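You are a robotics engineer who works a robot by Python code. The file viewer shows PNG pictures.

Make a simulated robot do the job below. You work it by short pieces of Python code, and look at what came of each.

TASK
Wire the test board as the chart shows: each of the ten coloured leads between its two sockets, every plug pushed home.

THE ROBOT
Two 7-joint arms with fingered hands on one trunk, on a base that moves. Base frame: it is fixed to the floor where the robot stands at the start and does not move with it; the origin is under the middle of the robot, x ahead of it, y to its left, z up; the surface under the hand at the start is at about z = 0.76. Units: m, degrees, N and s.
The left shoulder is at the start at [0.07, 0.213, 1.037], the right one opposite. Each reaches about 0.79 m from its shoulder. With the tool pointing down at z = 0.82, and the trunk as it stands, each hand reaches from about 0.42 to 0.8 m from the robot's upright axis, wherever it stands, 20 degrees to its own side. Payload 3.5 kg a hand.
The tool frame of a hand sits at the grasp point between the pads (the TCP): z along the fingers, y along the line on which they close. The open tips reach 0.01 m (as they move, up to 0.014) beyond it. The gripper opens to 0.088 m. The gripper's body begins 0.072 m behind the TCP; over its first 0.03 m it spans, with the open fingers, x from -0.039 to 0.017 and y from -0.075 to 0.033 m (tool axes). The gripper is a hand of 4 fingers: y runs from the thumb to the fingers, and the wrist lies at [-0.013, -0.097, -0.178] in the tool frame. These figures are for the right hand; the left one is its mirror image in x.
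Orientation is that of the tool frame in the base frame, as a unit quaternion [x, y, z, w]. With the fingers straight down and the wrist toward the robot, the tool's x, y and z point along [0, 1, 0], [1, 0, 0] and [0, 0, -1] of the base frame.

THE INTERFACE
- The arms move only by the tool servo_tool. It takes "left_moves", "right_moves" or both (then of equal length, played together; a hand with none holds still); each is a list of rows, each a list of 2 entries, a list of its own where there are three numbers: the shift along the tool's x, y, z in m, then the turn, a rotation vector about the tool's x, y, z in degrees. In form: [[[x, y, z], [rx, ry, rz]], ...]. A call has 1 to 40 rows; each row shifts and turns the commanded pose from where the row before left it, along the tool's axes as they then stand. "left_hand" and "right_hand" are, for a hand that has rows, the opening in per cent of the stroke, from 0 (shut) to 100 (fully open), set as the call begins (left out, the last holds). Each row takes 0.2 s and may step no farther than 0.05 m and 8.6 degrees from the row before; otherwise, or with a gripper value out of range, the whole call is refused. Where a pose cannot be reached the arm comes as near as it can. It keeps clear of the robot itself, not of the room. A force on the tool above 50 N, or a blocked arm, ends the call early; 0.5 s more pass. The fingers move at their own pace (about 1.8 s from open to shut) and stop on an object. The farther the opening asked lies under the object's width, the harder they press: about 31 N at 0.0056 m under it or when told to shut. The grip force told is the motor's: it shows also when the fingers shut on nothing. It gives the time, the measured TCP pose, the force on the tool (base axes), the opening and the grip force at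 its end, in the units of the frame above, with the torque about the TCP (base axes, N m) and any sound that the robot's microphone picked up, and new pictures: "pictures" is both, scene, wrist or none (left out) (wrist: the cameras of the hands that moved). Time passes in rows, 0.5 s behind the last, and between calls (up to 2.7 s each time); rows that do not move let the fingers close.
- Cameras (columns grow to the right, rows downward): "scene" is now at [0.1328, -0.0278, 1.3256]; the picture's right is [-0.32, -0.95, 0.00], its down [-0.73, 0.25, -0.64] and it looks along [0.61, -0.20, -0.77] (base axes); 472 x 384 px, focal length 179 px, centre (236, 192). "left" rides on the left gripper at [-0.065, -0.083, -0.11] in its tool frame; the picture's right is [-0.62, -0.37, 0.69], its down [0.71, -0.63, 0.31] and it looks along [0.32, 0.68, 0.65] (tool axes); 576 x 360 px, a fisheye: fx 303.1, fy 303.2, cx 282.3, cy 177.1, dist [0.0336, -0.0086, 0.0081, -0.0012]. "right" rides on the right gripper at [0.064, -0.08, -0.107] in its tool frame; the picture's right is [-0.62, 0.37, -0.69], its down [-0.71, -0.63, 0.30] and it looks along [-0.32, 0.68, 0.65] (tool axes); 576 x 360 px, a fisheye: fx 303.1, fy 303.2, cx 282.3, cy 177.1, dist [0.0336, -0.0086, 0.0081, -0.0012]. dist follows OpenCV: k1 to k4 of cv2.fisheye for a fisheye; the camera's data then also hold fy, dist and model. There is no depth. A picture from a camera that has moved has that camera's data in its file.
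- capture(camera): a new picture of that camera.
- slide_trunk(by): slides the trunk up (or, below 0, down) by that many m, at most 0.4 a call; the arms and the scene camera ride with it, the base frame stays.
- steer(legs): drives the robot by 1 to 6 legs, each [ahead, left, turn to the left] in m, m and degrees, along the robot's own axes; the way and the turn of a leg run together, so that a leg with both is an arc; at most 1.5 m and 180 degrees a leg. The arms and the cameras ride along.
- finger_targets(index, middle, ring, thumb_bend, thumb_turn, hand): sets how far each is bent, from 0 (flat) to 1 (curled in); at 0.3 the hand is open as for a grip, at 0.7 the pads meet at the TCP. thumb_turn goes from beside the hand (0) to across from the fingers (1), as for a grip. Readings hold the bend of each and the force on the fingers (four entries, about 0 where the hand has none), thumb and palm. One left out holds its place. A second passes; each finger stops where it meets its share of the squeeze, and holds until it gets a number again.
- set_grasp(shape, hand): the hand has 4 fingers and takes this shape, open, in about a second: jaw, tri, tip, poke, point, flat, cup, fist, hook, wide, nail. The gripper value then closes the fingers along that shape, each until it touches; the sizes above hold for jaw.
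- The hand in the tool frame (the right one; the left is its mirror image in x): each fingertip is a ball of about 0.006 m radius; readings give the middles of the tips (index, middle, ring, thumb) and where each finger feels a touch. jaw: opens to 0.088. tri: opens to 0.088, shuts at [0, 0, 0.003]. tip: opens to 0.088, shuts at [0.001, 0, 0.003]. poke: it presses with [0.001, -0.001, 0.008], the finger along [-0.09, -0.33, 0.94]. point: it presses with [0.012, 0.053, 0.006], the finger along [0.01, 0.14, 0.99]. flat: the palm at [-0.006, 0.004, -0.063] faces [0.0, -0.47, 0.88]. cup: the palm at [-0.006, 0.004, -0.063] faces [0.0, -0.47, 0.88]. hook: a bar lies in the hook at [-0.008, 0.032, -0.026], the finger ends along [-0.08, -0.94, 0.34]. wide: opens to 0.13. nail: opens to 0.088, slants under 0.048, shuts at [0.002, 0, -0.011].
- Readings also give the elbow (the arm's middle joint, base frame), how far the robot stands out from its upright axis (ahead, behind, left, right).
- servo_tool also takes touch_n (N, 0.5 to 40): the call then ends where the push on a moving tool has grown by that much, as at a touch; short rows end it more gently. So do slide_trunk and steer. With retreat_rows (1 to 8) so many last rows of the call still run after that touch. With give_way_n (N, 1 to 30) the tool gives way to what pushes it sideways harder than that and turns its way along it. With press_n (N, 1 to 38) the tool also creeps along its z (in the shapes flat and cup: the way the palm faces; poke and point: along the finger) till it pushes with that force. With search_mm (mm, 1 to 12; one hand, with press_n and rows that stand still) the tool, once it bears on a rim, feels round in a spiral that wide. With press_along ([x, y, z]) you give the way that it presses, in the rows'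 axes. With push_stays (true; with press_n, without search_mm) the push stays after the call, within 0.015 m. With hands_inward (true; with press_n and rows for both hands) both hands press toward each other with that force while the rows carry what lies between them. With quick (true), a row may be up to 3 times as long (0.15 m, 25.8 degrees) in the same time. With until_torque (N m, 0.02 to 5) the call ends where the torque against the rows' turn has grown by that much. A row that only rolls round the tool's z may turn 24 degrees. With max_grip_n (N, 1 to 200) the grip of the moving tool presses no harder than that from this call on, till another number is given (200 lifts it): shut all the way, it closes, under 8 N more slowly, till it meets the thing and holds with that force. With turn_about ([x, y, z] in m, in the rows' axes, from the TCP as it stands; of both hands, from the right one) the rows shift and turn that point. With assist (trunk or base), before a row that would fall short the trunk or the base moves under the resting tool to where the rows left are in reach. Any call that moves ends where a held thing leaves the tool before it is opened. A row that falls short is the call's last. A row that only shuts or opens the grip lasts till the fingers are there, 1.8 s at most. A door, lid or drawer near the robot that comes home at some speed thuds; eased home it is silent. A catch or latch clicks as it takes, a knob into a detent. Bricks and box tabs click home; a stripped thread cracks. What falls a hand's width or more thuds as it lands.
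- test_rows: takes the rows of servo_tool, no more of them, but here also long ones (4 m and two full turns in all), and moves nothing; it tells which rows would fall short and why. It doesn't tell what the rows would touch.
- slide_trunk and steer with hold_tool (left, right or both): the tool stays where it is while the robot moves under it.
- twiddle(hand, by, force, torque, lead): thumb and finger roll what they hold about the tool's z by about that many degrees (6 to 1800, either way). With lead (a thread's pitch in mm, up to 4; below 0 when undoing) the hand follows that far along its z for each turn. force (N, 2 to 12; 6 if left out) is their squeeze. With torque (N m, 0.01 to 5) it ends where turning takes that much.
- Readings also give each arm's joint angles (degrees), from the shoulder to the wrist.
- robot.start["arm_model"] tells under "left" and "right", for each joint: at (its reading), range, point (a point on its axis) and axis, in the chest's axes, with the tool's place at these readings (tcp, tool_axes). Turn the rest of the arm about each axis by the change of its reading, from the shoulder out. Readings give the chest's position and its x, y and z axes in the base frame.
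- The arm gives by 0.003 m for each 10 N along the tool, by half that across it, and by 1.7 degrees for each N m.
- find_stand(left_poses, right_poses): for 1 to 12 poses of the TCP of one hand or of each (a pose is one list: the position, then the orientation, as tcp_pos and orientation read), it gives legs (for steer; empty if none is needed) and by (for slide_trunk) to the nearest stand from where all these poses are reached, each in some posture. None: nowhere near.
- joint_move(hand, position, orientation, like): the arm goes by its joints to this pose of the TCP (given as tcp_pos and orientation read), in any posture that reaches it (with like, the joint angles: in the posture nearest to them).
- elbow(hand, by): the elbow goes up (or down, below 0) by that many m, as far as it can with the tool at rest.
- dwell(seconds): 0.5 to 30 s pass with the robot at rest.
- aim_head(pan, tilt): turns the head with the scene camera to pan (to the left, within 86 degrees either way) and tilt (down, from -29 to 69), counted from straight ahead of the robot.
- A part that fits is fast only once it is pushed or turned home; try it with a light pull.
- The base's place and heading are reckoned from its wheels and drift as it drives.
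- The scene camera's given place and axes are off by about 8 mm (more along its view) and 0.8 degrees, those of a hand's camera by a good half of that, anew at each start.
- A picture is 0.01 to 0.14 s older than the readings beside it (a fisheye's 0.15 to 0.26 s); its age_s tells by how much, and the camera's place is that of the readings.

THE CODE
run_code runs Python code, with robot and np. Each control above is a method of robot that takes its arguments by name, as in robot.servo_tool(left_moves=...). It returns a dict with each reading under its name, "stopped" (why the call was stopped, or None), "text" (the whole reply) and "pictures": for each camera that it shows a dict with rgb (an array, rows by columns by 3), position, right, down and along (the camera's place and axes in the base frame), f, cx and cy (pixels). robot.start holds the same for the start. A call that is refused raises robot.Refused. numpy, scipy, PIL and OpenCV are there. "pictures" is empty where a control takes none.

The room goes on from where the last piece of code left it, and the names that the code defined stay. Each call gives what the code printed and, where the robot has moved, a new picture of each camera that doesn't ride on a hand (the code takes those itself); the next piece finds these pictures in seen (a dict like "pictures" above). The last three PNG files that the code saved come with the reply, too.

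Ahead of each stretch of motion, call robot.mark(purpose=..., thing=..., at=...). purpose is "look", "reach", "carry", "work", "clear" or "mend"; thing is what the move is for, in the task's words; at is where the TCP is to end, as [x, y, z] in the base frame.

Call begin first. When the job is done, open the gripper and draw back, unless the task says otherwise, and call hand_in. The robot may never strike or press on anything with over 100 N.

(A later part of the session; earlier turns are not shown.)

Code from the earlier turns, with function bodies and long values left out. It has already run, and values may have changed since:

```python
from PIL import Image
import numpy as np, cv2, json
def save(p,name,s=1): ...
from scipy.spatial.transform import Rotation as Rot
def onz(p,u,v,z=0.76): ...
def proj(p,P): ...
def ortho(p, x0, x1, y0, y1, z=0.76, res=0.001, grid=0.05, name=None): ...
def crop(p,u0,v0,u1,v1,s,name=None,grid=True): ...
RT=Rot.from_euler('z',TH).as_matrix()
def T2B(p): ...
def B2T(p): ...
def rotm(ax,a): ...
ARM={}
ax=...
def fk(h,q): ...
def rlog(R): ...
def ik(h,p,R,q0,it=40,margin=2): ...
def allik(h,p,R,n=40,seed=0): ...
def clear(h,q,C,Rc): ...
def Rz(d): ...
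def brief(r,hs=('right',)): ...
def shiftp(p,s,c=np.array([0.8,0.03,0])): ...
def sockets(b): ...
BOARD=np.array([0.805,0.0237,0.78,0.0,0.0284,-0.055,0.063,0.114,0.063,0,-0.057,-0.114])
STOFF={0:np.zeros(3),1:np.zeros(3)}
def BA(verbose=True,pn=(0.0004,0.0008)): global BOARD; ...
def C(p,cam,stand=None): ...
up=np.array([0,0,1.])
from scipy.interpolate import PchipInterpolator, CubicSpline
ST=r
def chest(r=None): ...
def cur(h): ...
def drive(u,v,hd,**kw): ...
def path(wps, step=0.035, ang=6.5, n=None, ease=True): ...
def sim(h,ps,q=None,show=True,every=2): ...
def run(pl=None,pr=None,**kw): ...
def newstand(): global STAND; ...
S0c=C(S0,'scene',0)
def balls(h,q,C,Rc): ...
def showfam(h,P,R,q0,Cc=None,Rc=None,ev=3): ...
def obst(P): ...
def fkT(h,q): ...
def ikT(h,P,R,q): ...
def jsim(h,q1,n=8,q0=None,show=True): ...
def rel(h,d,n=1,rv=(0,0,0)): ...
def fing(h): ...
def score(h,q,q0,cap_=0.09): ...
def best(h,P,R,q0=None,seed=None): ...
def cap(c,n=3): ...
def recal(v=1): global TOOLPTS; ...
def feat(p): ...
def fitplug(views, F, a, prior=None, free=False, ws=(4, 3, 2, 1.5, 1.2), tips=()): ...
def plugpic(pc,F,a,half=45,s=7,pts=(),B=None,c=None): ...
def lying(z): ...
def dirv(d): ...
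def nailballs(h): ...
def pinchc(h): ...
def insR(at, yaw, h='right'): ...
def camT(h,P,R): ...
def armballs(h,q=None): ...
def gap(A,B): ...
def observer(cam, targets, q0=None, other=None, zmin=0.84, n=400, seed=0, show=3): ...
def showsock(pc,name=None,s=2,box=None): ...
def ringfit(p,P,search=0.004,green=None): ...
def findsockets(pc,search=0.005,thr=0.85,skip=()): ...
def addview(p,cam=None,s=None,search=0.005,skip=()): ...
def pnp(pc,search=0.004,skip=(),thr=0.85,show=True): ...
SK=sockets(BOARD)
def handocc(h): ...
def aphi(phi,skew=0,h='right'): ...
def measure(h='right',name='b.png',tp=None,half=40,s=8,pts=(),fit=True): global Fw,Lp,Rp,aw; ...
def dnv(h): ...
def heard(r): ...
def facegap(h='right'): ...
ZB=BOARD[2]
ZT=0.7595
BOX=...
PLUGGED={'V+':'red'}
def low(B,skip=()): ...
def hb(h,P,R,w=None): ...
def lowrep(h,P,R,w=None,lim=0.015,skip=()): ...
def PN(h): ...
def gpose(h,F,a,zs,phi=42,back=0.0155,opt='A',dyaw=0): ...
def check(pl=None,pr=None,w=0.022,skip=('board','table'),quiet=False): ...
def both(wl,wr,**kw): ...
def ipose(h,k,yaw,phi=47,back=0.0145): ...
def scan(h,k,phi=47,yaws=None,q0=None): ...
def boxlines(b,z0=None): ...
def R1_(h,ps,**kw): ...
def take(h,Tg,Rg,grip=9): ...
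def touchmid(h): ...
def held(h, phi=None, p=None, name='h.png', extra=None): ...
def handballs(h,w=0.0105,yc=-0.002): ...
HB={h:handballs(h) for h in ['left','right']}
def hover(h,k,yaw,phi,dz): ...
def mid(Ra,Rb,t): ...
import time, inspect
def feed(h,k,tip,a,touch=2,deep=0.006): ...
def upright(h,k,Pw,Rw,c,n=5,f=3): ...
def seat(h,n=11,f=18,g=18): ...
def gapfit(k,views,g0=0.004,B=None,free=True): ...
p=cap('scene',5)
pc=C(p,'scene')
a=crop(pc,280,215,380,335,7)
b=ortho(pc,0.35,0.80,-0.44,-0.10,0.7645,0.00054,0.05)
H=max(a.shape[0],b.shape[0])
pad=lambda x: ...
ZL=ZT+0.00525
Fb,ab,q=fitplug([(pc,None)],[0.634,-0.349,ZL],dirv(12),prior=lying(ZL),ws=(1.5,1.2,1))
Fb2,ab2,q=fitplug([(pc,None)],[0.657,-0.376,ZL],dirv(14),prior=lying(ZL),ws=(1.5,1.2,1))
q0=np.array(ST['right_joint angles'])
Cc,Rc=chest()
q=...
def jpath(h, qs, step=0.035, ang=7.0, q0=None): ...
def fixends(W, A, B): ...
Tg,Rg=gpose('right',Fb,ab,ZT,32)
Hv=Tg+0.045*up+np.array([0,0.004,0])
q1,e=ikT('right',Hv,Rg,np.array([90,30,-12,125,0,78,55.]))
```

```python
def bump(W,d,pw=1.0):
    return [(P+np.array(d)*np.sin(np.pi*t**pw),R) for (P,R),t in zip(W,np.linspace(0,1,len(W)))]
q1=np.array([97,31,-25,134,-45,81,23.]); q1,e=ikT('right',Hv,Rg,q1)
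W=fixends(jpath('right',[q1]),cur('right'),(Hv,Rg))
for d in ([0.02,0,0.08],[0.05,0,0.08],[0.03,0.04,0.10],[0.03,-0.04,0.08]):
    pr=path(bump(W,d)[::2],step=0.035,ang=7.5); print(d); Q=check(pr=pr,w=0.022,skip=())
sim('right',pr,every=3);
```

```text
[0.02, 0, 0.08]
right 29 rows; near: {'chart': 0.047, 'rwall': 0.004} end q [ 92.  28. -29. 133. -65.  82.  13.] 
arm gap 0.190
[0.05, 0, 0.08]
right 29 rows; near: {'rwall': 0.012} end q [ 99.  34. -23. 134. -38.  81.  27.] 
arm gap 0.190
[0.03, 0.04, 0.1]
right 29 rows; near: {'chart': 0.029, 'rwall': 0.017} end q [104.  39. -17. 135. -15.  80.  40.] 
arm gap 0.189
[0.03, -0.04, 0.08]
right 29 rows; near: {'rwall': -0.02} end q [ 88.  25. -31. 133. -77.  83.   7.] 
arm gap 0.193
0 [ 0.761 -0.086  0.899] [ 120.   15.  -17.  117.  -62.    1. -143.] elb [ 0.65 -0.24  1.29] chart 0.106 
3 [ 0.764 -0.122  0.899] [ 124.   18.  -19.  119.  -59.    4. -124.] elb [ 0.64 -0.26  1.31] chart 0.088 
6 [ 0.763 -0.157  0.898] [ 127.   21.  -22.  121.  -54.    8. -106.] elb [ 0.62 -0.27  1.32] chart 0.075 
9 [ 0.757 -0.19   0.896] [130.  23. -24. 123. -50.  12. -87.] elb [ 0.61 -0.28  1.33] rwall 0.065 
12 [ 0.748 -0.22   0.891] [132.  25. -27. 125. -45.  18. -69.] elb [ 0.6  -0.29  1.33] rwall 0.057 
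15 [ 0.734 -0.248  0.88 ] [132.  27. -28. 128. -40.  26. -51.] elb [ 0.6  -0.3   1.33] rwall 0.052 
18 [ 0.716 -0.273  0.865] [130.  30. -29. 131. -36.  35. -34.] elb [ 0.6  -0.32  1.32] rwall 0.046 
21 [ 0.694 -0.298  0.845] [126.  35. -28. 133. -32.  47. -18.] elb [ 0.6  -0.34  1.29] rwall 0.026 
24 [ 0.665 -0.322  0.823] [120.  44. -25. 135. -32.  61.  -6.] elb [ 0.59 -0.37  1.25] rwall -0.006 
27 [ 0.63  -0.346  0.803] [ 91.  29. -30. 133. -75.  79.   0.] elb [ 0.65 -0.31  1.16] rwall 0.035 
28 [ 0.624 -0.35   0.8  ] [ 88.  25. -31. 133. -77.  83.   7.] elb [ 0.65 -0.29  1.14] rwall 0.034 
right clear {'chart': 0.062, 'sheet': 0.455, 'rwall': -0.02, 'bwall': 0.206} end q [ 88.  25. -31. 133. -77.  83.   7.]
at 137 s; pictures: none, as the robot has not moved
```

```python
CH=None
def chest(r=None):
    if CH is not None: return CH
    r=r or ST; return B2T(r['chest position']), RT.T@Rot.from_matrix(np.array(r['chest axes']).T).as_matrix()
C0,RC0=chest(); print(C0)
def lowq(h,q,w=0.022,skip=()):
    P,R=fkT(h,q); L_=low(hb(h,P,R,w),skip); k=min(L_,key=lambda x:L_[x][0]); return k,round(L_[k][0],3)
qs=np.array(ST['right_joint angles'],float)
for dz in (0,0.05,0.09):
    CH=(C0+dz*up,RC0)
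    for hz in (0.06,0.09):
        Hv=Tg+hz*up+np.array([0.01,0.004,0])
        q1=best('right',Hv,Rg,q0=qs,seed=np.array([97,31,-25,134,-45,81,23.]))
        print(' dz',dz,'hz',hz,jsim('right',q1,12,q0=qs,show=False),'low',min((lowq('right',qs+(q1-qs)*t) for t in np.linspace(0,1,13)),key=lambda x:x[1]))
        sim('right',path([(Hv,Rg),(Tg+0.02*up,Rg),(Tg,Rg)],step=0.01),q=q1,show=False)
CH=None
```

```text
[0.30130057 0.0347745  1.1756    ]
best right [ 98.  35. -28. 135. -68.  79.   0.] elb [ 0.63 -0.33  1.18] {'chart': 0.062, 'rwall': 0.03}
 dz 0 hz 0.06 {'chart': 0.023, 'sheet': 0.45, 'rwall': 0.03, 'bwall': 0.224} low ('wheelR', 0.028)
right clear {'chart': 0.063, 'sheet': 0.665, 'rwall': -0.0, 'bwall': 0.295} end q [ 85.  43. -13. 123. -62.  80.  -2.]
best right [103.  24. -37. 141. -63.  77.  15.] elb [ 0.65 -0.29  1.21] {'chart': 0.062, 'rwall': 0.034}
 dz 0 hz 0.09 {'chart': 0.017, 'sheet': 0.45, 'rwall': 0.034, 'bwall': 0.224} low ('wheelR', 0.04)
right clear {'chart': 0.062, 'sheet': 0.665, 'rwall': 0.002, 'bwall': 0.279} end q [ 87.  43. -13. 124. -55.  80.   5.]
best right [ 87.  44.  17. 125.  66.  79. 101.] elb [ 0.61 -0.36  1.19] {'chart': 0.031, 'rwall': 0.008}
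 dz 0.05 hz 0.06 {'chart': 0.011, 'sheet': 0.458, 'rwall': 0.008, 'bwall': 0.224} low ('wheelR', -0.001)
right clear {'chart': 0.029, 'sheet': 0.648, 'rwall': 0.012, 'bwall': 0.3} end q [ 76.  32.  11. 113.  54.  76. 105.]
best right [ 94.  41. -21. 131. -67.  80.  -5.] elb [ 0.61 -0.36  1.22] {'chart': 0.062, 'rwall': 0.006}
 dz 0.05 hz 0.09 {'chart': 0.032, 'sheet': 0.458, 'rwall': 0.006, 'bwall': 0.221} low ('wheelR', 0.065)
right clear {'chart': 0.062, 'sheet': 0.665, 'rwall': -0.029, 'bwall': 0.319} end q [ 72.  53.   7. 113. -51.  77.  -4.]
best right [ 82.  37.  12. 117.  50.  77.  95.] elb [ 0.63 -0.33  1.2 ] {'chart': 0.036, 'rwall': 0.034}
 dz 0.09 hz 0.06 {'chart': 0.021, 'sheet': 0.465, 'rwall': 0.034, 'bwall': 0.224} low ('wheelR', 0.018)
right clear {'chart': 0.036, 'sheet': 0.657, 'rwall': 0.03, 'bwall': 0.304} end q [ 70.  29.  11. 104.  42.  74.  96.]
best right [ 85.  41.  15. 123.  65.  78. 104.] elb [ 0.62 -0.34  1.22] {'chart': 0.028, 'rwall': 0.022}
 dz 0.09 hz 0.09 {'chart': 0.015, 'sheet': 0.465, 'rwall': 0.022, 'bwall': 0.224} low ('wheelR', 0.025)
right clear {'chart': 0.026, 'sheet': 0.647, 'rwall': 0.025, 'bwall': 0.299} end q [ 69.  26.   9. 103.  48.  72. 106.]
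at 137 s; pictures: none, as the robot has not moved
```

```python
def simq(h,ps,q):
    q=np.array(q,float); Cc,Rc=chest(); W={}; Q=[]; bad=0
    for P,R in ps:
        q,e=ik(h,Rc.T@(P-Cc),Rc.T@R,q,margin=1); Q.append(q); bad=max(bad,e)
        for k,v in clear(h,q,Cc,Rc).items(): W[k]=min(W.get(k,9),round(v,3))
    return Q,W,bad
def cands(h,P,R,n=40):
    Cc,Rc=chest(); F_=allik(h,Rc.T@(P-Cc),Rc.T@R,n); out=[]
    for q in F_:
        if all(np.abs(q-o).max()>12 for o in out): out.append(q)
    return out
for phi,dy in ((32,0),(26,4)):
  Tg,Rg=gpose('right',Fb,ab,ZT,phi,dyaw=dy); Hv=Tg+0.075*up+np.array([0.015,0,0]); print('phi',phi)
  for q in sorted(cands('right',Tg,Rg,80),key=lambda q:q[4]):
    if q[0]<30: continue
    Q,W,bad=simq('right',path([(Tg,Rg),(Tg+0.025*up,Rg),(Hv,Rg)],step=0.01),q)
    if min(W.values())>0.015: print(np.round(q),'->',np.round(Q[-1]),W['chart'],W['rwall'],'%.3f'%bad,'| j',{k:v for k,v in jsim('right',Q[-1],12,q0=qs,show=False).items() if v<0.1},min((lowq('right',qs+(Q[-1]-qs)*t) for t in np.linspace(0,1,13)),key=lambda x:x[1]))
```

```text
phi 32
phi 26
[ 95.  38.  -2. 126.  26.  74.  69.] -> [115.  34. -12. 138.  28.  69.  70.] 0.062 0.025 0.000 | j {'chart': 0.019, 'rwall': 0.028} ('wheelR', 0.01)
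[ 91.  29.  -0. 125.  45.  73.  95.] -> [107.  16. -18. 138.  23.  68.  89.] 0.035 0.028 0.000 | j {'chart': 0.01, 'rwall': 0.028} ('wheelR', -0.005)
[ 88.  22.  -3. 125.  50.  71. 107.] -> [104.   8. -21. 138.  21.  68.  96.] 0.024 0.028 0.000 | j {'chart': 0.006, 'rwall': 0.028} ('wheelR', -0.006)
at 137 s; pictures: none, as the robot has not moved
```

```python
def standCH(u,v,hd,z): return (np.array([u,v,z]),Rz(hd))
def bestc(h,P,R,n=14):
    Cc,Rc=chest(); rg=ARM[h]['rng']; o=(-1,None)
    for q in allik(h,Rc.T@(P-Cc),Rc.T@R,n):
        m=np.minimum(q-rg[:,0],rg[:,1]-q).min()
        if m<4 or q[0]<20: continue
        b=balls(h,q,Cc,Rc)[:-len(HB[h])]; ob=obst(b[:,:3]); c=min(float((v-b[:,3]).min()) for v in ob.values())
        if c>o[0]: o=(c,q)
    return o
KP={'blk':gpose('right',Fb,ab,ZT,32),'grn':gpose('right',np.array([0.461,-0.243,ZL]),dirv(165),ZT,30),
    'yelB':gpose('right',np.array([0.39,-0.337,ZL]),dirv(180),ZT,25,opt='B'),'pnkA':gpose('right',np.array([0.39,-0.28,ZL]),dirv(180),ZT,28,dyaw=10),'pnkB':gpose('right',np.array([0.39,-0.312,ZL]),dirv(180),ZT,25,opt='B')}
t0=time.time()
for u in (0.30,0.20):
  for v in (0.035,0.10):
    for hd in (4,-14,20):
      for z in (1.175,1.26):
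        CH=standCH(u,v,hd,z); print(u,v,hd,z,{k:round(bestc('right',*KP[k])[0],3) for k in KP})
        if time.time()-t0>200: break
CH=None; print(time.time()-t0)
```

```text
0.3 0.035 4 1.175 {'blk': 0.007, 'grn': -0.011, 'yelB': -1, 'pnkA': 0.004, 'pnkB': -0.047}
0.3 0.035 4 1.26 {'blk': 0.028, 'grn': -0.013, 'yelB': -0.011, 'pnkA': -0.0, 'pnkB': -0.022}
0.3 0.035 -14 1.175 {'blk': -0.0, 'grn': -0.011, 'yelB': -1, 'pnkA': 0.004, 'pnkB': -1}
0.3 0.035 -14 1.26 {'blk': 0.0, 'grn': -0.013, 'yelB': -0.01, 'pnkA': 0.001, 'pnkB': -0.039}
0.3 0.035 20 1.175 {'blk': 0.036, 'grn': -0.006, 'yelB': -0.014, 'pnkA': 0.005, 'pnkB': -0.017}
0.3 0.035 20 1.26 {'blk': 0.058, 'grn': -0.006, 'yelB': -0.033, 'pnkA': 0.002, 'pnkB': -0.005}
0.3 0.1 4 1.175 {'blk': 0.064, 'grn': -0.001, 'yelB': -0.0, 'pnkA': 0.013, 'pnkB': -0.033}
0.3 0.1 4 1.26 {'blk': 0.062, 'grn': 0.004, 'yelB': 0.005, 'pnkA': 0.008, 'pnkB': -0.029}
0.3 0.1 -14 1.175 {'blk': 0.042, 'grn': -0.002, 'yelB': -1, 'pnkA': 0.012, 'pnkB': -0.036}
0.3 0.1 -14 1.26 {'blk': 0.035, 'grn': -0.001, 'yelB': 0.026, 'pnkA': 0.01, 'pnkB': -0.028}
0.3 0.1 20 1.175 {'blk': 0.021, 'grn': 0.006, 'yelB': 0.013, 'pnkA': 0.02, 'pnkB': -0.019}
0.3 0.1 20 1.26 {'blk': 0.066, 'grn': 0.01, 'yelB': 0.022, 'pnkA': 0.027, 'pnkB': -0.001}
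0.2 0.035 4 1.175 {'blk': 0.039, 'grn': -0.01, 'yelB': -1, 'pnkA': 0.005, 'pnkB': -0.036}
0.2 0.035 4 1.26 {'blk': 0.046, 'grn': -0.011, 'yelB': -0.008, 'pnkA': 0.0, 'pnkB': -0.036}
0.2 0.035 -14 1.175 {'blk': 0.044, 'grn': -0.01, 'yelB': -1, 'pnkA': 0.002, 'pnkB': -1}
0.2 0.035 -14 1.26 {'blk': 0.041, 'grn': -0.008, 'yelB': -0.011, 'pnkA': 0.0, 'pnkB': -0.032}
0.2 0.035 20 1.175 {'blk': 0.025, 'grn': -0.005, 'yelB': -0.01, 'pnkA': 0.007, 'pnkB': -0.04}
0.2 0.035 20 1.26 {'blk': 0.003, 'grn': 0.001, 'yelB': -0.009, 'pnkA': 0.005, 'pnkB': -0.031}
0.2 0.1 4 1.175 {'blk': -0.009, 'grn': -0.001, 'yelB': -0.005, 'pnkA': 0.012, 'pnkB': -0.035}
0.2 0.1 4 1.26 {'blk': 0.026, 'grn': 0.022, 'yelB': 0.006, 'pnkA': 0.028, 'pnkB': -0.027}
0.2 0.1 -14 1.175 {'blk': 0.026, 'grn': 0.009, 'yelB': -1, 'pnkA': 0.025, 'pnkB': -1}
0.2 0.1 -14 1.26 {'blk': 0.044, 'grn': 0.022, 'yelB': -0.003, 'pnkA': 0.028, 'pnkB': -0.031}
0.2 0.1 20 1.175 {'blk': 0.051, 'grn': 0.022, 'yelB': -0.064, 'pnkA': 0.028, 'pnkB': -0.026}
0.2 0.1 20 1.26 {'blk': 0.066, 'grn': 0.02, 'yelB': -0.002, 'pnkA': 0.028, 'pnkB': -0.029}
21.690467357635498
at 137 s; pictures: none, as the robot has not moved
```

```python
t0=time.time(); res=[]
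KP['yelB35']=gpose('right',np.array([0.39,-0.337,ZL]),dirv(180),ZT,33,opt='B',dyaw=-8)
ks=['blk','grn','yelB','pnkA']
for u in (0.30,0.22,0.14):
  for v in (0.11,0.17,0.23):
    for hd in (-10,10,30,50):
      for z in (1.19,1.27):
        CH=standCH(u,v,hd,z); d={k:round(bestc('right',*KP[k],n=20)[0],3) for k in ks}; res.append(((u,v,hd,z),d))
CH=None; print(time.time()-t0)
res.sort(key=lambda t:-(min(t[1].values())+0.3*np.mean(list(t[1].values()))))
for x in res[:16]: print(x)
for k in KP:
    P,R=KP[k]; b=hb('right',P,R,0.022); print(k,{n:round(float((v-b[:,3]).min()),3) for n,v in obst(b[:,:3]).items() if n in('chart','rwall')},lowrep('right',P,R,0.022,lim=0.03))
```

```text
84.29836249351501
((0.3, 0.11, 50, 1.19), {'blk': 0.066, 'grn': 0.022, 'yelB': 0.026, 'pnkA': 0.028})
((0.3, 0.17, 10, 1.27), {'blk': 0.066, 'grn': 0.022, 'yelB': 0.026, 'pnkA': 0.028})
((0.3, 0.17, 30, 1.19), {'blk': 0.066, 'grn': 0.022, 'yelB': 0.026, 'pnkA': 0.028})
((0.3, 0.17, 30, 1.27), {'blk': 0.066, 'grn': 0.022, 'yelB': 0.026, 'pnkA': 0.028})
((0.3, 0.23, -10, 1.19), {'blk': 0.066, 'grn': 0.022, 'yelB': 0.026, 'pnkA': 0.028})
((0.3, 0.23, -10, 1.27), {'blk': 0.066, 'grn': 0.022, 'yelB': 0.026, 'pnkA': 0.028})
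((0.3, 0.23, 10, 1.19), {'blk': 0.066, 'grn': 0.022, 'yelB': 0.026, 'pnkA': 0.028})
((0.22, 0.11, 30, 1.27), {'blk': 0.066, 'grn': 0.022, 'yelB': 0.026, 'pnkA': 0.028})
((0.22, 0.11, 50, 1.19), {'blk': 0.066, 'grn': 0.022, 'yelB': 0.026, 'pnkA': 0.028})
((0.22, 0.11, 50, 1.27), {'blk': 0.066, 'grn': 0.022, 'yelB': 0.026, 'pnkA': 0.028})
((0.22, 0.17, 30, 1.19), {'blk': 0.066, 'grn': 0.022, 'yelB': 0.026, 'pnkA': 0.028})
((0.22, 0.17, 30, 1.27), {'blk': 0.066, 'grn': 0.022, 'yelB': 0.026, 'pnkA': 0.028})
((0.22, 0.23, 10, 1.27), {'blk': 0.066, 'grn': 0.022, 'yelB': 0.026, 'pnkA': 0.028})
((0.14, 0.17, 10, 1.19), {'blk': 0.066, 'grn': 0.022, 'yelB': 0.026, 'pnkA': 0.028})
((0.3, 0.11, 30, 1.27), {'blk': 0.065, 'grn': 0.022, 'yelB': 0.026, 'pnkA': 0.028})
((0.3, 0.17, -10, 1.27), {'blk': 0.066, 'grn': 0.022, 'yelB': 0.023, 'pnkA': 0.028})
blk {'chart': 0.083, 'rwall': 0.028} {'table': (-0.001, 17)}
grn {'chart': 0.031, 'rwall': 0.061} {'table': (-0.001, 17)}
yelB {'chart': 0.057, 'rwall': 0.047} {'table': (-0.001, 17)}
pnkA {'chart': 0.058, 'rwall': 0.044} {'table': (-0.001, 17)}
pnkB {'chart': 0.032, 'rwall': 0.072} {'table': (-0.001, 17)}
yelB35 {'chart': 0.067, 'rwall': 0.045} {'table': (-0.001, 17)}
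at 137 s; pictures: none, as the robot has not moved
```

```python
def bestr(h,P,R,n=14,q4min=22):
    Cc,Rc=chest(); rg=ARM[h]['rng']; o=(-1,None)
    for q in allik(h,Rc.T@(P-Cc),Rc.T@R,n):
        m=np.minimum(q-rg[:,0],rg[:,1]-q).min()
        if m<4 or q[0]<20 or q[3]<q4min: continue
        b=balls(h,q,Cc,Rc)[:-len(HB[h])]; ob=obst(b[:,:3]); c=min(float((v-b[:,3]).min()) for v in ob.values())
        if c>o[0]: o=(c,q)
    return o
KB={'Lpick':('left',*gpose('left',np.array([0.80,-0.06,ZB]),dirv(-90),ZB,34)),'LECHO':('left',*ipose('left','ECHO',-20,45)),'LBEEP':('left',*ipose('left','BEEP',-10,45)),
    'RGND':('right',*ipose('right','GND',35,45)),'RB':('right',*ipose('right','B',35,45))}
t0=time.time(); res=[]
for v in (0.13,0.16,0.19,0.22):
    for hd in (-20,-10,0,10):
      for z in (1.19,1.23,1.27):
        CH=standCH(0.30,v,hd,z); d={k:round(bestr(*KB[k],n=8)[0],3) for k in KB}
        if min(d.values())<0: continue
        d.update({k:round(bestc('right',*KP[k],n=24)[0],3) for k in ks}); res.append(((v,hd,z),d))
CH=None; print(time.time()-t0)
res.sort(key=lambda t:-(min(t[1].values())+0.3*np.mean(np.minimum(list(t[1].values()),0.06))))
for x in res[:12]: print(x)
```

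```text
73.69960975646973
((0.16, 0, 1.23), {'Lpick': 0.06, 'LECHO': 0.122, 'LBEEP': 0.049, 'RGND': 0.116, 'RB': 0.111, 'blk': 0.064, 'grn': 0.022, 'yelB': 0.026, 'pnkA': 0.028})
((0.22, -10, 1.19), {'Lpick': 0.071, 'LECHO': 0.12, 'LBEEP': 0.049, 'RGND': 0.085, 'RB': 0.076, 'blk': 0.066, 'grn': 0.022, 'yelB': 0.026, 'pnkA': 0.028})
((0.22, -10, 1.23), {'Lpick': 0.071, 'LECHO': 0.124, 'LBEEP': 0.049, 'RGND': 0.08, 'RB': 0.068, 'blk': 0.066, 'grn': 0.022, 'yelB': 0.026, 'pnkA': 0.028})
((0.19, -10, 1.27), {'Lpick': 0.072, 'LECHO': 0.129, 'LBEEP': 0.049, 'RGND': 0.068, 'RB': 0.058, 'blk': 0.066, 'grn': 0.022, 'yelB': 0.025, 'pnkA': 0.028})
((0.16, -10, 1.27), {'Lpick': 0.089, 'LECHO': 0.13, 'LBEEP': 0.049, 'RGND': 0.07, 'RB': 0.065, 'blk': 0.066, 'grn': 0.022, 'yelB': 0.022, 'pnkA': 0.028})
((0.19, 0, 1.19), {'Lpick': 0.049, 'LECHO': 0.123, 'LBEEP': 0.049, 'RGND': 0.101, 'RB': 0.1, 'blk': 0.065, 'grn': 0.022, 'yelB': 0.026, 'pnkA': 0.028})
((0.16, 0, 1.27), {'Lpick': 0.045, 'LECHO': 0.11, 'LBEEP': 0.049, 'RGND': 0.11, 'RB': 0.106, 'blk': 0.062, 'grn': 0.022, 'yelB': 0.026, 'pnkA': 0.028})
((0.22, -10, 1.27), {'Lpick': 0.047, 'LECHO': 0.127, 'LBEEP': 0.049, 'RGND': 0.064, 'RB': 0.048, 'blk': 0.066, 'grn': 0.022, 'yelB': 0.026, 'pnkA': 0.028})
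((0.19, -10, 1.23), {'Lpick': 0.082, 'LECHO': 0.125, 'LBEEP': 0.049, 'RGND': 0.083, 'RB': 0.075, 'blk': 0.066, 'grn': 0.022, 'yelB': 0.021, 'pnkA': 0.028})
((0.22, -20, 1.27), {'Lpick': 0.095, 'LECHO': 0.135, 'LBEEP': 0.049, 'RGND': 0.027, 'RB': 0.029, 'blk': 0.066, 'grn': 0.022, 'yelB': 0.026, 'pnkA': 0.028})
((0.19, -20, 1.27), {'Lpick': 0.107, 'LECHO': 0.131, 'LBEEP': 0.049, 'RGND': 0.026, 'RB': 0.029, 'blk': 0.066, 'grn': 0.022, 'yelB': 0.026, 'pnkA': 0.028})
((0.16, 0, 1.19), {'Lpick': 0.059, 'LECHO': 0.116, 'LBEEP': 0.049, 'RGND': 0.102, 'RB': 0.101, 'blk': 0.066, 'grn': 0.022, 'yelB': 0.026, 'pnkA': 0.02})
at 137 s; pictures: none, as the robot has not moved
```

```python
p0=robot.start['pictures']['scene']; save(p0,'a.png',2)
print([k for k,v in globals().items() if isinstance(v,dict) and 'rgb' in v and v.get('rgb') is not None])
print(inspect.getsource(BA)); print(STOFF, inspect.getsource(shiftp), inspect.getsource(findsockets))
```

```text
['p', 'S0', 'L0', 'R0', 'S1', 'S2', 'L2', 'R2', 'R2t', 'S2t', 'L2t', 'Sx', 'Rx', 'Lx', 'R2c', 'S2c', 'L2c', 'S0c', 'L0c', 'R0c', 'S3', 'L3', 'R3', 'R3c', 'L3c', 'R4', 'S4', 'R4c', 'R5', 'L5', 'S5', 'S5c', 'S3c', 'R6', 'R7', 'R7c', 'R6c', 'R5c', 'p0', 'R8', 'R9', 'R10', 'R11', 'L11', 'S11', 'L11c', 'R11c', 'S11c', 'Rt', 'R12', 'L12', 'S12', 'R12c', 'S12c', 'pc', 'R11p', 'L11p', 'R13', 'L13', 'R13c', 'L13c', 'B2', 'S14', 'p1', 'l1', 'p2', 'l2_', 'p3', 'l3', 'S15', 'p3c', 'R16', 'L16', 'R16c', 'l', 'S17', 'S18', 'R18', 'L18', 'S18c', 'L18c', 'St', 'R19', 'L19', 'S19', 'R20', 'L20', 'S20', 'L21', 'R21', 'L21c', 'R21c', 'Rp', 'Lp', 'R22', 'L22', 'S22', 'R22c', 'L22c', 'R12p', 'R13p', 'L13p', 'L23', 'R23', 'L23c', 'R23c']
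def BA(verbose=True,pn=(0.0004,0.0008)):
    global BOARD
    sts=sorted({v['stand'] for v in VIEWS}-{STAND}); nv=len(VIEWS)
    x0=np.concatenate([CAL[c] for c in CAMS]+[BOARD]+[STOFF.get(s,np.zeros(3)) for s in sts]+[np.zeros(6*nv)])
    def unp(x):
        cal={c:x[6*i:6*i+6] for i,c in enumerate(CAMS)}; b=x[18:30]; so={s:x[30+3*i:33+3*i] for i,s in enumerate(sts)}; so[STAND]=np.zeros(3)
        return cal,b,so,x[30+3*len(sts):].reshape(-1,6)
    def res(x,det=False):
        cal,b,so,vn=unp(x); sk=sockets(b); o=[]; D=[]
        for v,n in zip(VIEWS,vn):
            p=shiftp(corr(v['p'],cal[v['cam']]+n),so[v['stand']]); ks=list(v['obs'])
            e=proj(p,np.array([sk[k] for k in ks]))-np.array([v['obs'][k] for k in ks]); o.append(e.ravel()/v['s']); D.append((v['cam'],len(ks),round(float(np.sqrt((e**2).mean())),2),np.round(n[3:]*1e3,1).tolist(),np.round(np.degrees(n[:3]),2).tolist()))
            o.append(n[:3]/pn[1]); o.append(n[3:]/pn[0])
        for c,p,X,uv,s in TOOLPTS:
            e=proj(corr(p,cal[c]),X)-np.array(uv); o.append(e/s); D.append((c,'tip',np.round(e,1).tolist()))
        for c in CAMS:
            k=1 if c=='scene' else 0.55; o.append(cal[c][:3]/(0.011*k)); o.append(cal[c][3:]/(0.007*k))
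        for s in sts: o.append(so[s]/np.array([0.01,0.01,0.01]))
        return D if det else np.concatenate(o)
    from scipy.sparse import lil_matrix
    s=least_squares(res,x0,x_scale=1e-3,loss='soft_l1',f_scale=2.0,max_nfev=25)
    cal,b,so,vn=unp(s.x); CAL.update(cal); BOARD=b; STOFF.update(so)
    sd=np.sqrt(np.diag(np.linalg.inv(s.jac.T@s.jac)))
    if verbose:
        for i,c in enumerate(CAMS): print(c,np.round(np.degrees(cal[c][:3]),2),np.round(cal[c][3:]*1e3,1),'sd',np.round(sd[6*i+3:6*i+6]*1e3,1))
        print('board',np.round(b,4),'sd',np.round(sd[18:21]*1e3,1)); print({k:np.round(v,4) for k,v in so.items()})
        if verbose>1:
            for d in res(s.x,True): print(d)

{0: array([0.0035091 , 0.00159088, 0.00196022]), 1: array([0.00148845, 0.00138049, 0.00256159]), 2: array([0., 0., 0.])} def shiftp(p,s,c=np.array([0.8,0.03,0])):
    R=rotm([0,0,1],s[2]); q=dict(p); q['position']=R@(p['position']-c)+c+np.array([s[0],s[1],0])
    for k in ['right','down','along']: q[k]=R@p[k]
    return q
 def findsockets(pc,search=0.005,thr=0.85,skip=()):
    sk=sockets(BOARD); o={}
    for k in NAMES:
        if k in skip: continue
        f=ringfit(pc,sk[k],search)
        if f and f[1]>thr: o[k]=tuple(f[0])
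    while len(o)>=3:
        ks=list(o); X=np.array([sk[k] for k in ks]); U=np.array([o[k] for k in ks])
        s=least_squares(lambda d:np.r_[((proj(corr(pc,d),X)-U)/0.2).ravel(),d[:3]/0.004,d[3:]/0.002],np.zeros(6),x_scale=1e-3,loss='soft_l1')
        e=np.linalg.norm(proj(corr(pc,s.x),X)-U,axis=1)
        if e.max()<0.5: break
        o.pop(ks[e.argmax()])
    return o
at 137 s; pictures: a.png
```

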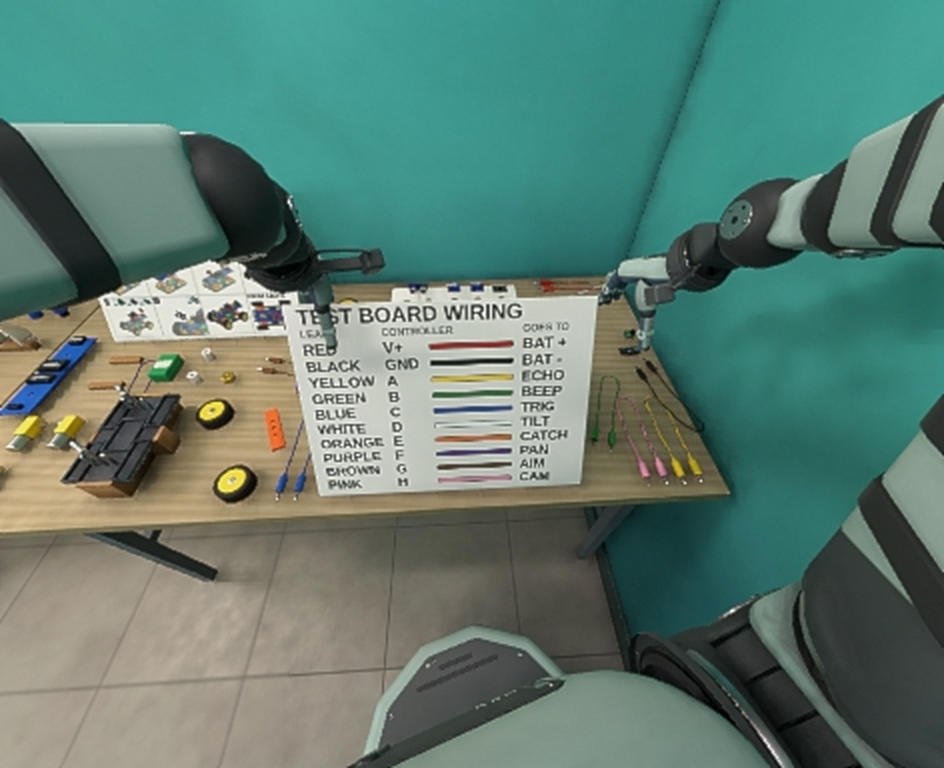

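```python
print('leg foot',onz(S0c,106,288,0.0))
def release(h,end=None,via=None,other=None,lift=None,op=25):
    P,R=cur(h); f=ST[h+'_contact_force'][2]; lift=0.00042*f if lift is None else lift
    if end is None: end=(P-0.03*R[:,2]+0.06*up,R)
    robot.mark(purpose='clear',thing='let go of the seated plug',at=list(T2B(end[0])))
    if lift>0.001:
        r=R1_(h,rel(h,lift*up,2)); fing(h)
    P,R=cur(h); ps=[(P+0.001*up,R),(P+0.002*up,R)]
    ps+=path([ps[-1],(P-0.012*R[:,2]+0.016*up,R)]+(via or [])+[end],step=0.02)
    return ps
P,R=cur('left'); ps=release('left',end=(P+np.array([-0.025,0.0,0.10]),R),via=[(P-0.025*R[:,2]+0.04*up,R)])
check(pl=ps,skip=('board','table','BAT+'))
```

```text
leg foot [4.59695887e-01 8.62637042e-01 2.22044605e-16]
t 137.3 stopped None base [0.2982, -0.0469, -12.1] chest [0.3002, -0.0504, 1.1767]
left T [0.7415 0.1325 0.804 ] F [-0.5, -2.2, 3.5] w 0.0054 gf 20.1 q [100.2, 17.3, 5.8, 101.0, -47.3, -4.3, -153.4] elbT [0.632 0.355 1.199]
  err left [-0.3 -0.2 -2.1] [0.4 0.1 0. ]
left ff [17.5, 0.1, 0.0, 0.0, 17.2, 0.0] tips [-0.0029, 0.0073, -0.0102] [0.0011, -0.011, -0.013] ['left_touch: [[-0.003, 0.004, -0.0092], -, -, [0.0006, -0.0078, -0.0116]]']
left 9 rows; near: {'bat': 0.008} end q [ 120.   19.    1.  120.  -46.   -4. -153.] 
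arm gap 0.174
at 137 s; pictures: scene
```

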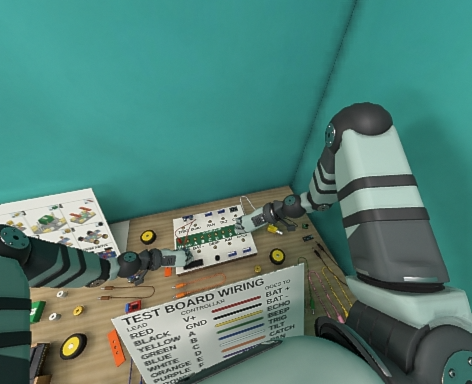

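```python
r=run(pl=ps,left_hand=25); fing('left')
a=cap('left'); b=cap('right'); Image.fromarray(np.hstack([a['rgb'],b['rgb']])).save('w.png')
p=cap('scene'); crop(p,150,185,290,285,7,'s.png')
```

```text
t 140.7 stopped None base [0.2982, -0.0469, -12.1] chest [0.3005, -0.0499, 1.1769]
left T [0.7167 0.1343 0.8984] F [-0.6, 0.0, -0.1] w 0.022 gf 0.2 q [120.2, 18.5, 0.8, 120.0, -46.5, -4.2, -152.8] elbT [0.605 0.362 1.294]
  err left [ 0.   1.6 -2.7] [-0.1  0.2  0.1]
left ff [0.0, 0.0, 0.1, 0.0, 0.0, 0.0] tips [-0.0017, 0.0174, -0.0105] [-0.0024, -0.0168, -0.012] []
at 141 s; pictures: scene, w.png, s.png
```

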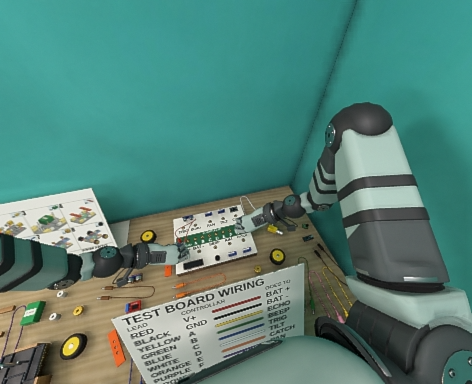

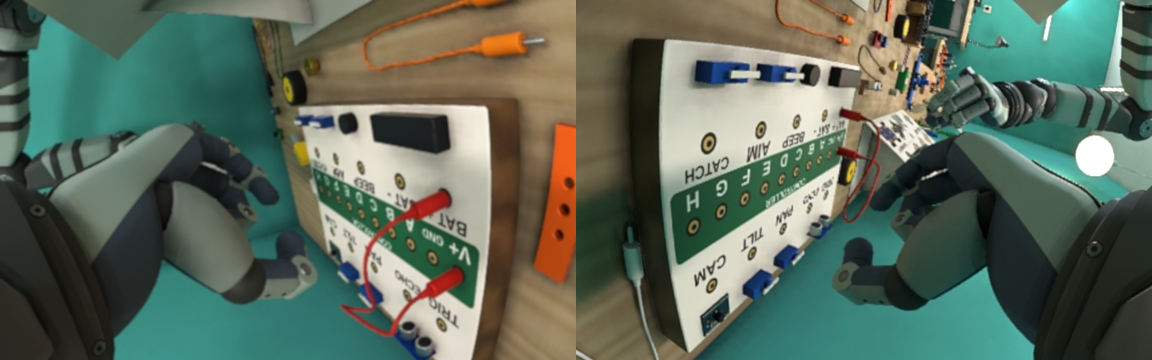

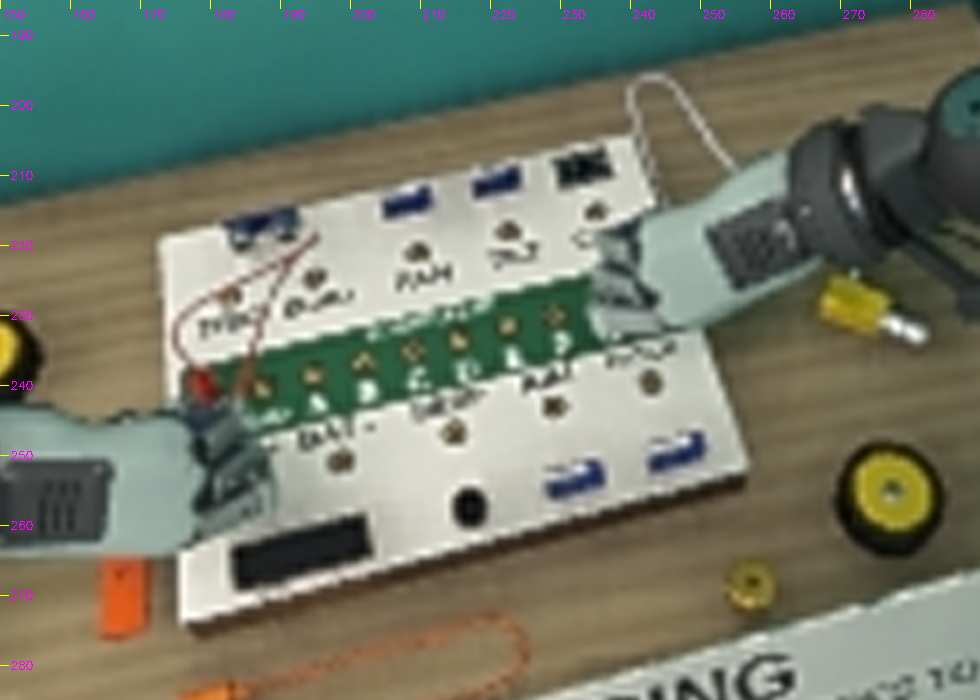

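```python
Lp=pnp(C(a,'left')); Rp=pnp(C(b,'right')); Sp=pnp(C(p,'scene'))
def redness(p):
    x=p['rgb'].astype(float); return (x[...,0]-np.maximum(x[...,1],x[...,2]*1.0))/(x.sum(2)/3+20)
from scipy.ndimage import map_coordinates
def carve(views,fn,box,res=0.002,thr=0.25):
    G=np.stack(np.meshgrid(*[np.arange(a_,b_,res) for a_,b_ in box],indexing='ij'),-1).reshape(-1,3)
    for v,t in zip(views,thr if hasattr(thr,'__len__') else [thr]*len(views)):
        uv=proj(v,G); s=map_coordinates(fn(v),[uv[:,1],uv[:,0]],order=1,cval=0); G=G[s>t]
    return G
G=carve([Lp,Rp],redness,[(0.70,0.95),(0.03,0.24),(0.80,0.92)],0.0015,[0.35,0.3]); print(len(G))
import matplotlib; matplotlib.use('Agg'); import matplotlib.pyplot as plt
fig,ax=plt.subplots(1,2,figsize=(11,5)); s_=ax[0].scatter(-G[:,1],G[:,0],c=G[:,2]-ZB,s=4); plt.colorbar(s_)
for k in SK: ax[0].plot(-SK[k][1],SK[k][0],'k+')
ax[0].set_aspect(1); ax[1].scatter(G[:,0],G[:,2]-ZB,s=3); ax[1].set_aspect(1); plt.savefig('a.png',dpi=80)
```

```text
pnp 17 rms 0.15 [-0.5  0.5 -0.9] [-0.1  -0.05 -0.02]
pnp 15 rms 0.11 [-0.5 -0.6 -0.4] [-0.03  0.02  0.07]
pnp 13 rms 0.15 [-0.  -0.1  1. ] [0.01 0.04 0.05]
5979
Traceback (most recent call last):
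  File "code99", line 11, in <module>
    import matplotlib; matplotlib.use('Agg'); import matplotlib.pyplot as plt
    ^^^^^^^^^^^^^^^^^
ModuleNotFoundError: No module named 'matplotlib'
at 141 s; pictures: none, as the robot has not moved
```

```python
def topview(G,name='a.png',B=None,u0=0.62,u1=0.99,v0=-0.22,v1=0.28,s=1800,extra=()):
    im=np.full((int((u1-u0)*s),int((v1-v0)*s),3),255,np.uint8); f=lambda X:(int((v1-X[1])*s),int((u1-X[0])*s))
    b=BOX['board']; cv2.rectangle(im,f((b[0],b[2])),f((b[1],b[3])),(0,0,0),1)
    col=lambda z:tuple(int(c) for c in cv2.applyColorMap(np.uint8([[np.clip((z-ZB)/0.1,0,1)*255]]),cv2.COLORMAP_JET)[0,0][::-1])
    if len(G):
        for X in G[np.argsort(G[:,2])]: cv2.circle(im,f(X),2,col(X[2]),-1)
    for k in SK: cv2.circle(im,f(SK[k]),8,(0,0,0),2 if k in PLUGGED else 1); cv2.putText(im,k,(f(SK[k])[0]-14,f(SK[k])[1]+24),0,0.4,(0,0,0),1)
    if B is not None:
        for x in B: cv2.circle(im,f(x),int(x[3]*s),col(x[2]-x[3]),1)
    for i in range(11): cv2.putText(im,'%d'%(i*10),(5,20+i*14),0,0.45,col(ZB+i*0.01),2)
    if name: Image.fromarray(im).save(name)
    return im
G=carve([Lp,Rp,Sp],redness,[(0.70,0.95),(0.03,0.24),(0.80,0.92)],0.0015,[0.35,0.3,0.05]); print(len(G))
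P,R=ipose('right','GND',35,45); topview(G,B=hb('right',P,R,0.012));
```

```text
2274
at 141 s; pictures: a.png
```

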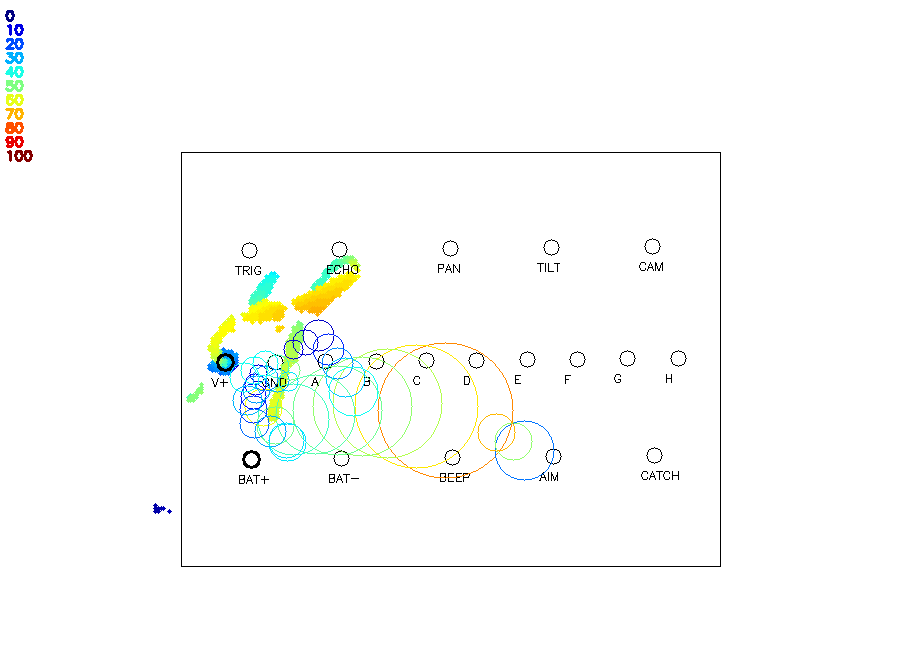

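```python
RED=G.copy()
CH=standCH(0.299,0.20,-3,1.177)
for h in ('left','right'): q=np.array(ST[h+'_joint angles']); print(h,np.round(fkT(h,q)[0],3),{k:round(v,3) for k,v in clear(h,q,*CH).items()},lowq(h,q))
CH=None
robot.mark(purpose='reach',thing='black lead',at=list(T2B([0.625,-0.352,0.80])))
r=drive(0.297,0.20,-3); brief(r,('left','right')); newstand()
p=cap('scene',5); a=cap('left'); b=cap('right')
for x in (p,a,b): addview(x,search=0.009)
save(p,'s.png',2)
```

```text
left [0.721 0.249 0.903] {'chart': 0.103, 'sheet': 0.147, 'rwall': 0.655, 'bwall': 0.253} ('sonar2', 0.104)
right [0.738 0.032 0.904] {'chart': 0.06, 'sheet': 0.35, 'rwall': 0.234, 'bwall': 0.246} ('sAIM', 0.096)
t 142.7 stopped None base [0.3423, 0.1114, -18.5] chest [0.3433, 0.1113, 1.1763]
left T [0.7228 0.2524 0.8977] F [0.1, 0.5, -0.2] w 0.022 gf 0.0 q [120.2, 18.6, 0.8, 120.0, -46.5, -4.2, -152.8] elbT [0.637 0.49  1.29 ]
right T [0.7402 0.0349 0.8999] F [-0.3, 0.1, -0.7] w 0.0231 gf 0.0 q [120.2, 14.5, -16.6, 117.7, -63.0, 0.3, -146.8] elbT [ 0.61  -0.109  1.291]
scene sockets 7
left sockets 7
right sockets 14
at 143 s; pictures: scene, s.png
```

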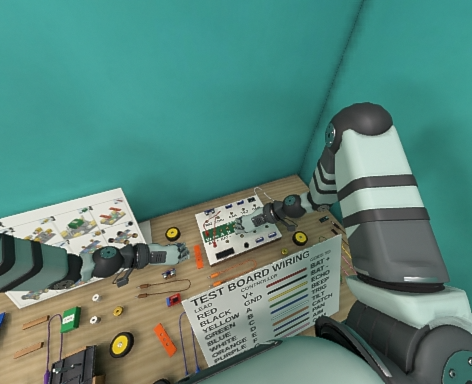

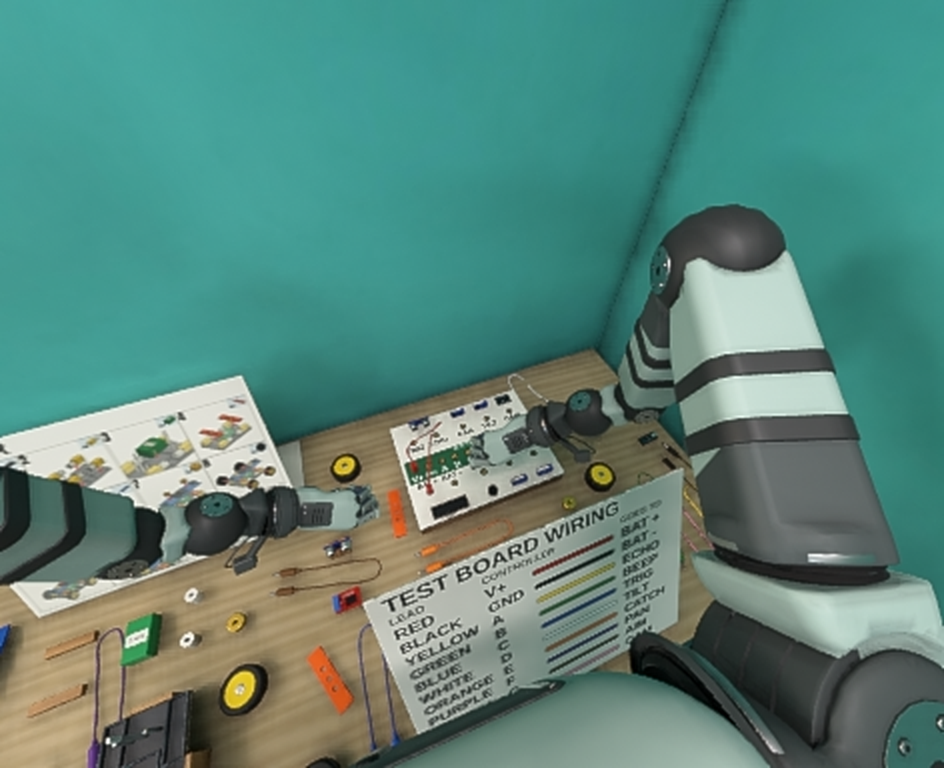

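```python
B_old=BOARD.copy(); recal(1); SK=sockets(BOARD); ZB=BOARD[2]; print(np.round(BOARD-B_old,4))
def remap(X,st):
    s=STOFF[st]; c=np.array([0.8,0.03,0]); return (np.array(X)-c)@rotm([0,0,1],s[2]).T+c+np.array([s[0],s[1],0])
Fb,Fb2=remap(Fb,2),remap(Fb2,2); RED=remap(RED,2); print(Fb,Fb2)
qs=np.array(ST['right_joint angles'],float)
Tg,Rg=gpose('right',Fb,ab,ZT,33); Hv=Tg+0.05*up
for q in sorted(cands('right',Tg,Rg,50),key=lambda q:q[4]):
    if q[0]<30: continue
    Q,W,bad=simq('right',path([(Tg,Rg),(Hv,Rg)],step=0.01),q)
    if min(W.values())>0.0:
        Wj=fixends(jpath('right',[Q[-1]]),cur('right'),(Hv,Rg)); pr=path(bump(Wj,[0.03,0,0.07])[::2],step=0.035,ang=7.5); Q2,W2,bad2=simq('right',pr,qs)
        print(np.round(q),'->',np.round(Q[-1]),W['chart'],W['rwall'],'| servo',len(pr),np.round(Q2[-1]),W2['chart'],W2['rwall'],'%.3f'%bad2)
```

```text
scene [ 0.02 -0.06 -0.06] [-7.5 -3.9 13.3] sd [3.3 3.2 1.7]
left [-0.43 -0.22 -0.23] [ 1.3  1.5 -8.7] sd [0.4 0.4 0.7]
right [-0.01 -0.21 -0.03] [ -4.1  -0.6 -14.6] sd [0.4 0.3 0.5]
board [ 0.7895  0.033   0.7959  0.0118  0.028  -0.0539  0.062   0.1118  0.0618
 -0.     -0.0559 -0.1119] sd [0.6 0.6 0.4]
{0: array([0.0036, 0.0055, 0.0045]), 1: array([0.0014, 0.0052, 0.0053]), 2: array([-0.0001,  0.0039,  0.0028]), 3: array([0., 0., 0.])}
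[-0.0002  0.004   0.0002  0.0022 -0.     -0.     -0.     -0.      0.
 -0.      0.      0.    ]
[ 0.63617258 -0.34559239  0.76474892] [ 0.65710806 -0.37295732  0.76475013]
[ 85.  24. -39. 102. -33.  60.  60.] -> [ 89.  19. -51. 109. -47.  61.  56.] 0.008 0.033 | servo 29 [126.  61. -33. 111. -29.  45.   6.] 0.016 0.033 0.000
[103.  57. -20. 102. -33.  48.  15.] -> [118.  53. -34. 110. -34.  47.  15.] 0.063 0.033 | servo 28 [131.  65. -33. 111. -27.  43.   2.] 0.037 0.033 0.000
[ 72.  90.  42. 103. -19.  39. -20.] -> [ 78. 101.  51. 111.  -7.  39. -25.] 0.063 0.033 | servo 28 [129.  63. -33. 111. -28.  44.   4.] -0.001 0.033 0.000
[159.  90. -44. 103. -19.  39. -20.] -> [159.  77. -47. 111. -18.  41. -10.] 0.063 0.033 | servo 27 [143.  72. -37. 111. -22.  42.  -4.] 0.063 0.03 0.000
[ 52.  90.  63. 103. -19.  39. -20.] -> [ 56.  99.  68. 111. -10.  39. -21.] 0.063 0.033 | servo 28 [127.  62. -33. 111. -29.  44.   6.] -0.017 0.033 0.000
[ 33.  90.  82. 103. -19.  39. -20.] -> [ 36.  99.  85. 111. -11.  40. -19.] 0.063 0.033 | servo 29 [126.  61. -33. 111. -29.  45.   7.] -0.034 0.033 0.000
[ 90.  90.  24. 103. -19.  39. -20.] -> [ 95. 106.  39. 112.  -3.  39. -29.] 0.063 0.033 | servo 27 [131.  65. -33. 111. -27.  44.   3.] 0.014 0.033 0.000
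[131. 121.  14. 103.  -2.  36. -50.] -> [121. 121.  30. 111.   9.  39. -44.] 0.063 0.033 | servo 27 [136.  68. -35. 111. -25.  43.  -1.] 0.038 0.033 0.000
[143. 144.  28. 103.  12.  37. -73.] -> [140. 143.  36. 111.  24.  42. -64.] 0.059 0.033 | servo 27 [144.  72. -38. 111. -22.  42.  -5.] 0.058 0.032 0.000
at 143 s; pictures: none, as the robot has not moved
```

```python
qh,e=ikT('right',Hv,Rg,np.array([125,60,-34,110,-30,45,7.]))
Wj=fixends(jpath('right',[qh]),cur('right'),(Hv,Rg)); pr=path(bump(Wj,[0.04,0,0.075])[::2],step=0.035,ang=7.8)
Qs=check(pr=pr,skip=()); print('elbow v min',min((Rc_@fk('right',q)[2][3]+Cc_)[1] for q in Qs['right'] for Cc_,Rc_ in [chest()]), 'zmin',min(P[2] for P,R in pr))
c_=min(min(clear('right',q,*chest()).values()) for q in Qs['right'])
def lookplug(h,guess,name='a.png',z=None,half=45,s=5,extra=()):
    z=ZL if z is None else z; p=cap(h); pc=C(p,h); B_=handocc(h); out=[]; ims=[]
    for F,a in guess:
        F,a,q=fitplug([(pc,B_)]+list(extra),F,a,prior=lying(z),ws=(8,6,4,3,2,1.5,1.2)); print(np.round(F,4),'yaw %.1f'%np.degrees(np.arctan2(a[1],a[0])),q); out.append((F,a)); ims.append(plugpic(pc,F,a,half,s,B=B_))
    im=np.hstack(ims); full=p['rgb']; H=max(im.shape[0],360); pad=lambda x:np.pad(x,((0,H-x.shape[0]),(0,0),(0,0)))
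    Image.fromarray(np.hstack([pad(full),pad(im)])).save(name); return out,pc
if c_>0.025:
    r=run(pr=pr)
    o,pcr=lookplug('right',[(Fb,ab),(Fb2,ab2)])
```

```text
right 26 rows; near: {'chart': 0.045, 'rwall': 0.033} end q [133.  67. -34. 111. -26.  43.   1.] 
arm gap 0.184
elbow v min -0.29483944395359474 zmin 0.8054441519891563
t 148.3 stopped None base [0.3423, 0.1115, -18.5] chest [0.3405, 0.1086, 1.175]
right T [ 0.6266 -0.3525  0.8036] F [0.2, -1.0, -0.6] w 0.0231 gf 0.1 q [133.0, 66.1, -34.3, 111.1, -26.8, 43.4, 1.3] elbT [ 0.435 -0.297  1.23 ]
  err right [ 1.2 -2.3 -1.8] [ 0.3 -0.3 -0.2]
[ 0.6379 -0.3479  0.7648] yaw 12.4 [(10, 10)]
[ 0.6592 -0.3747  0.7648] yaw 14.5 [(33, 33)]
at 148 s; pictures: scene, a.png
```

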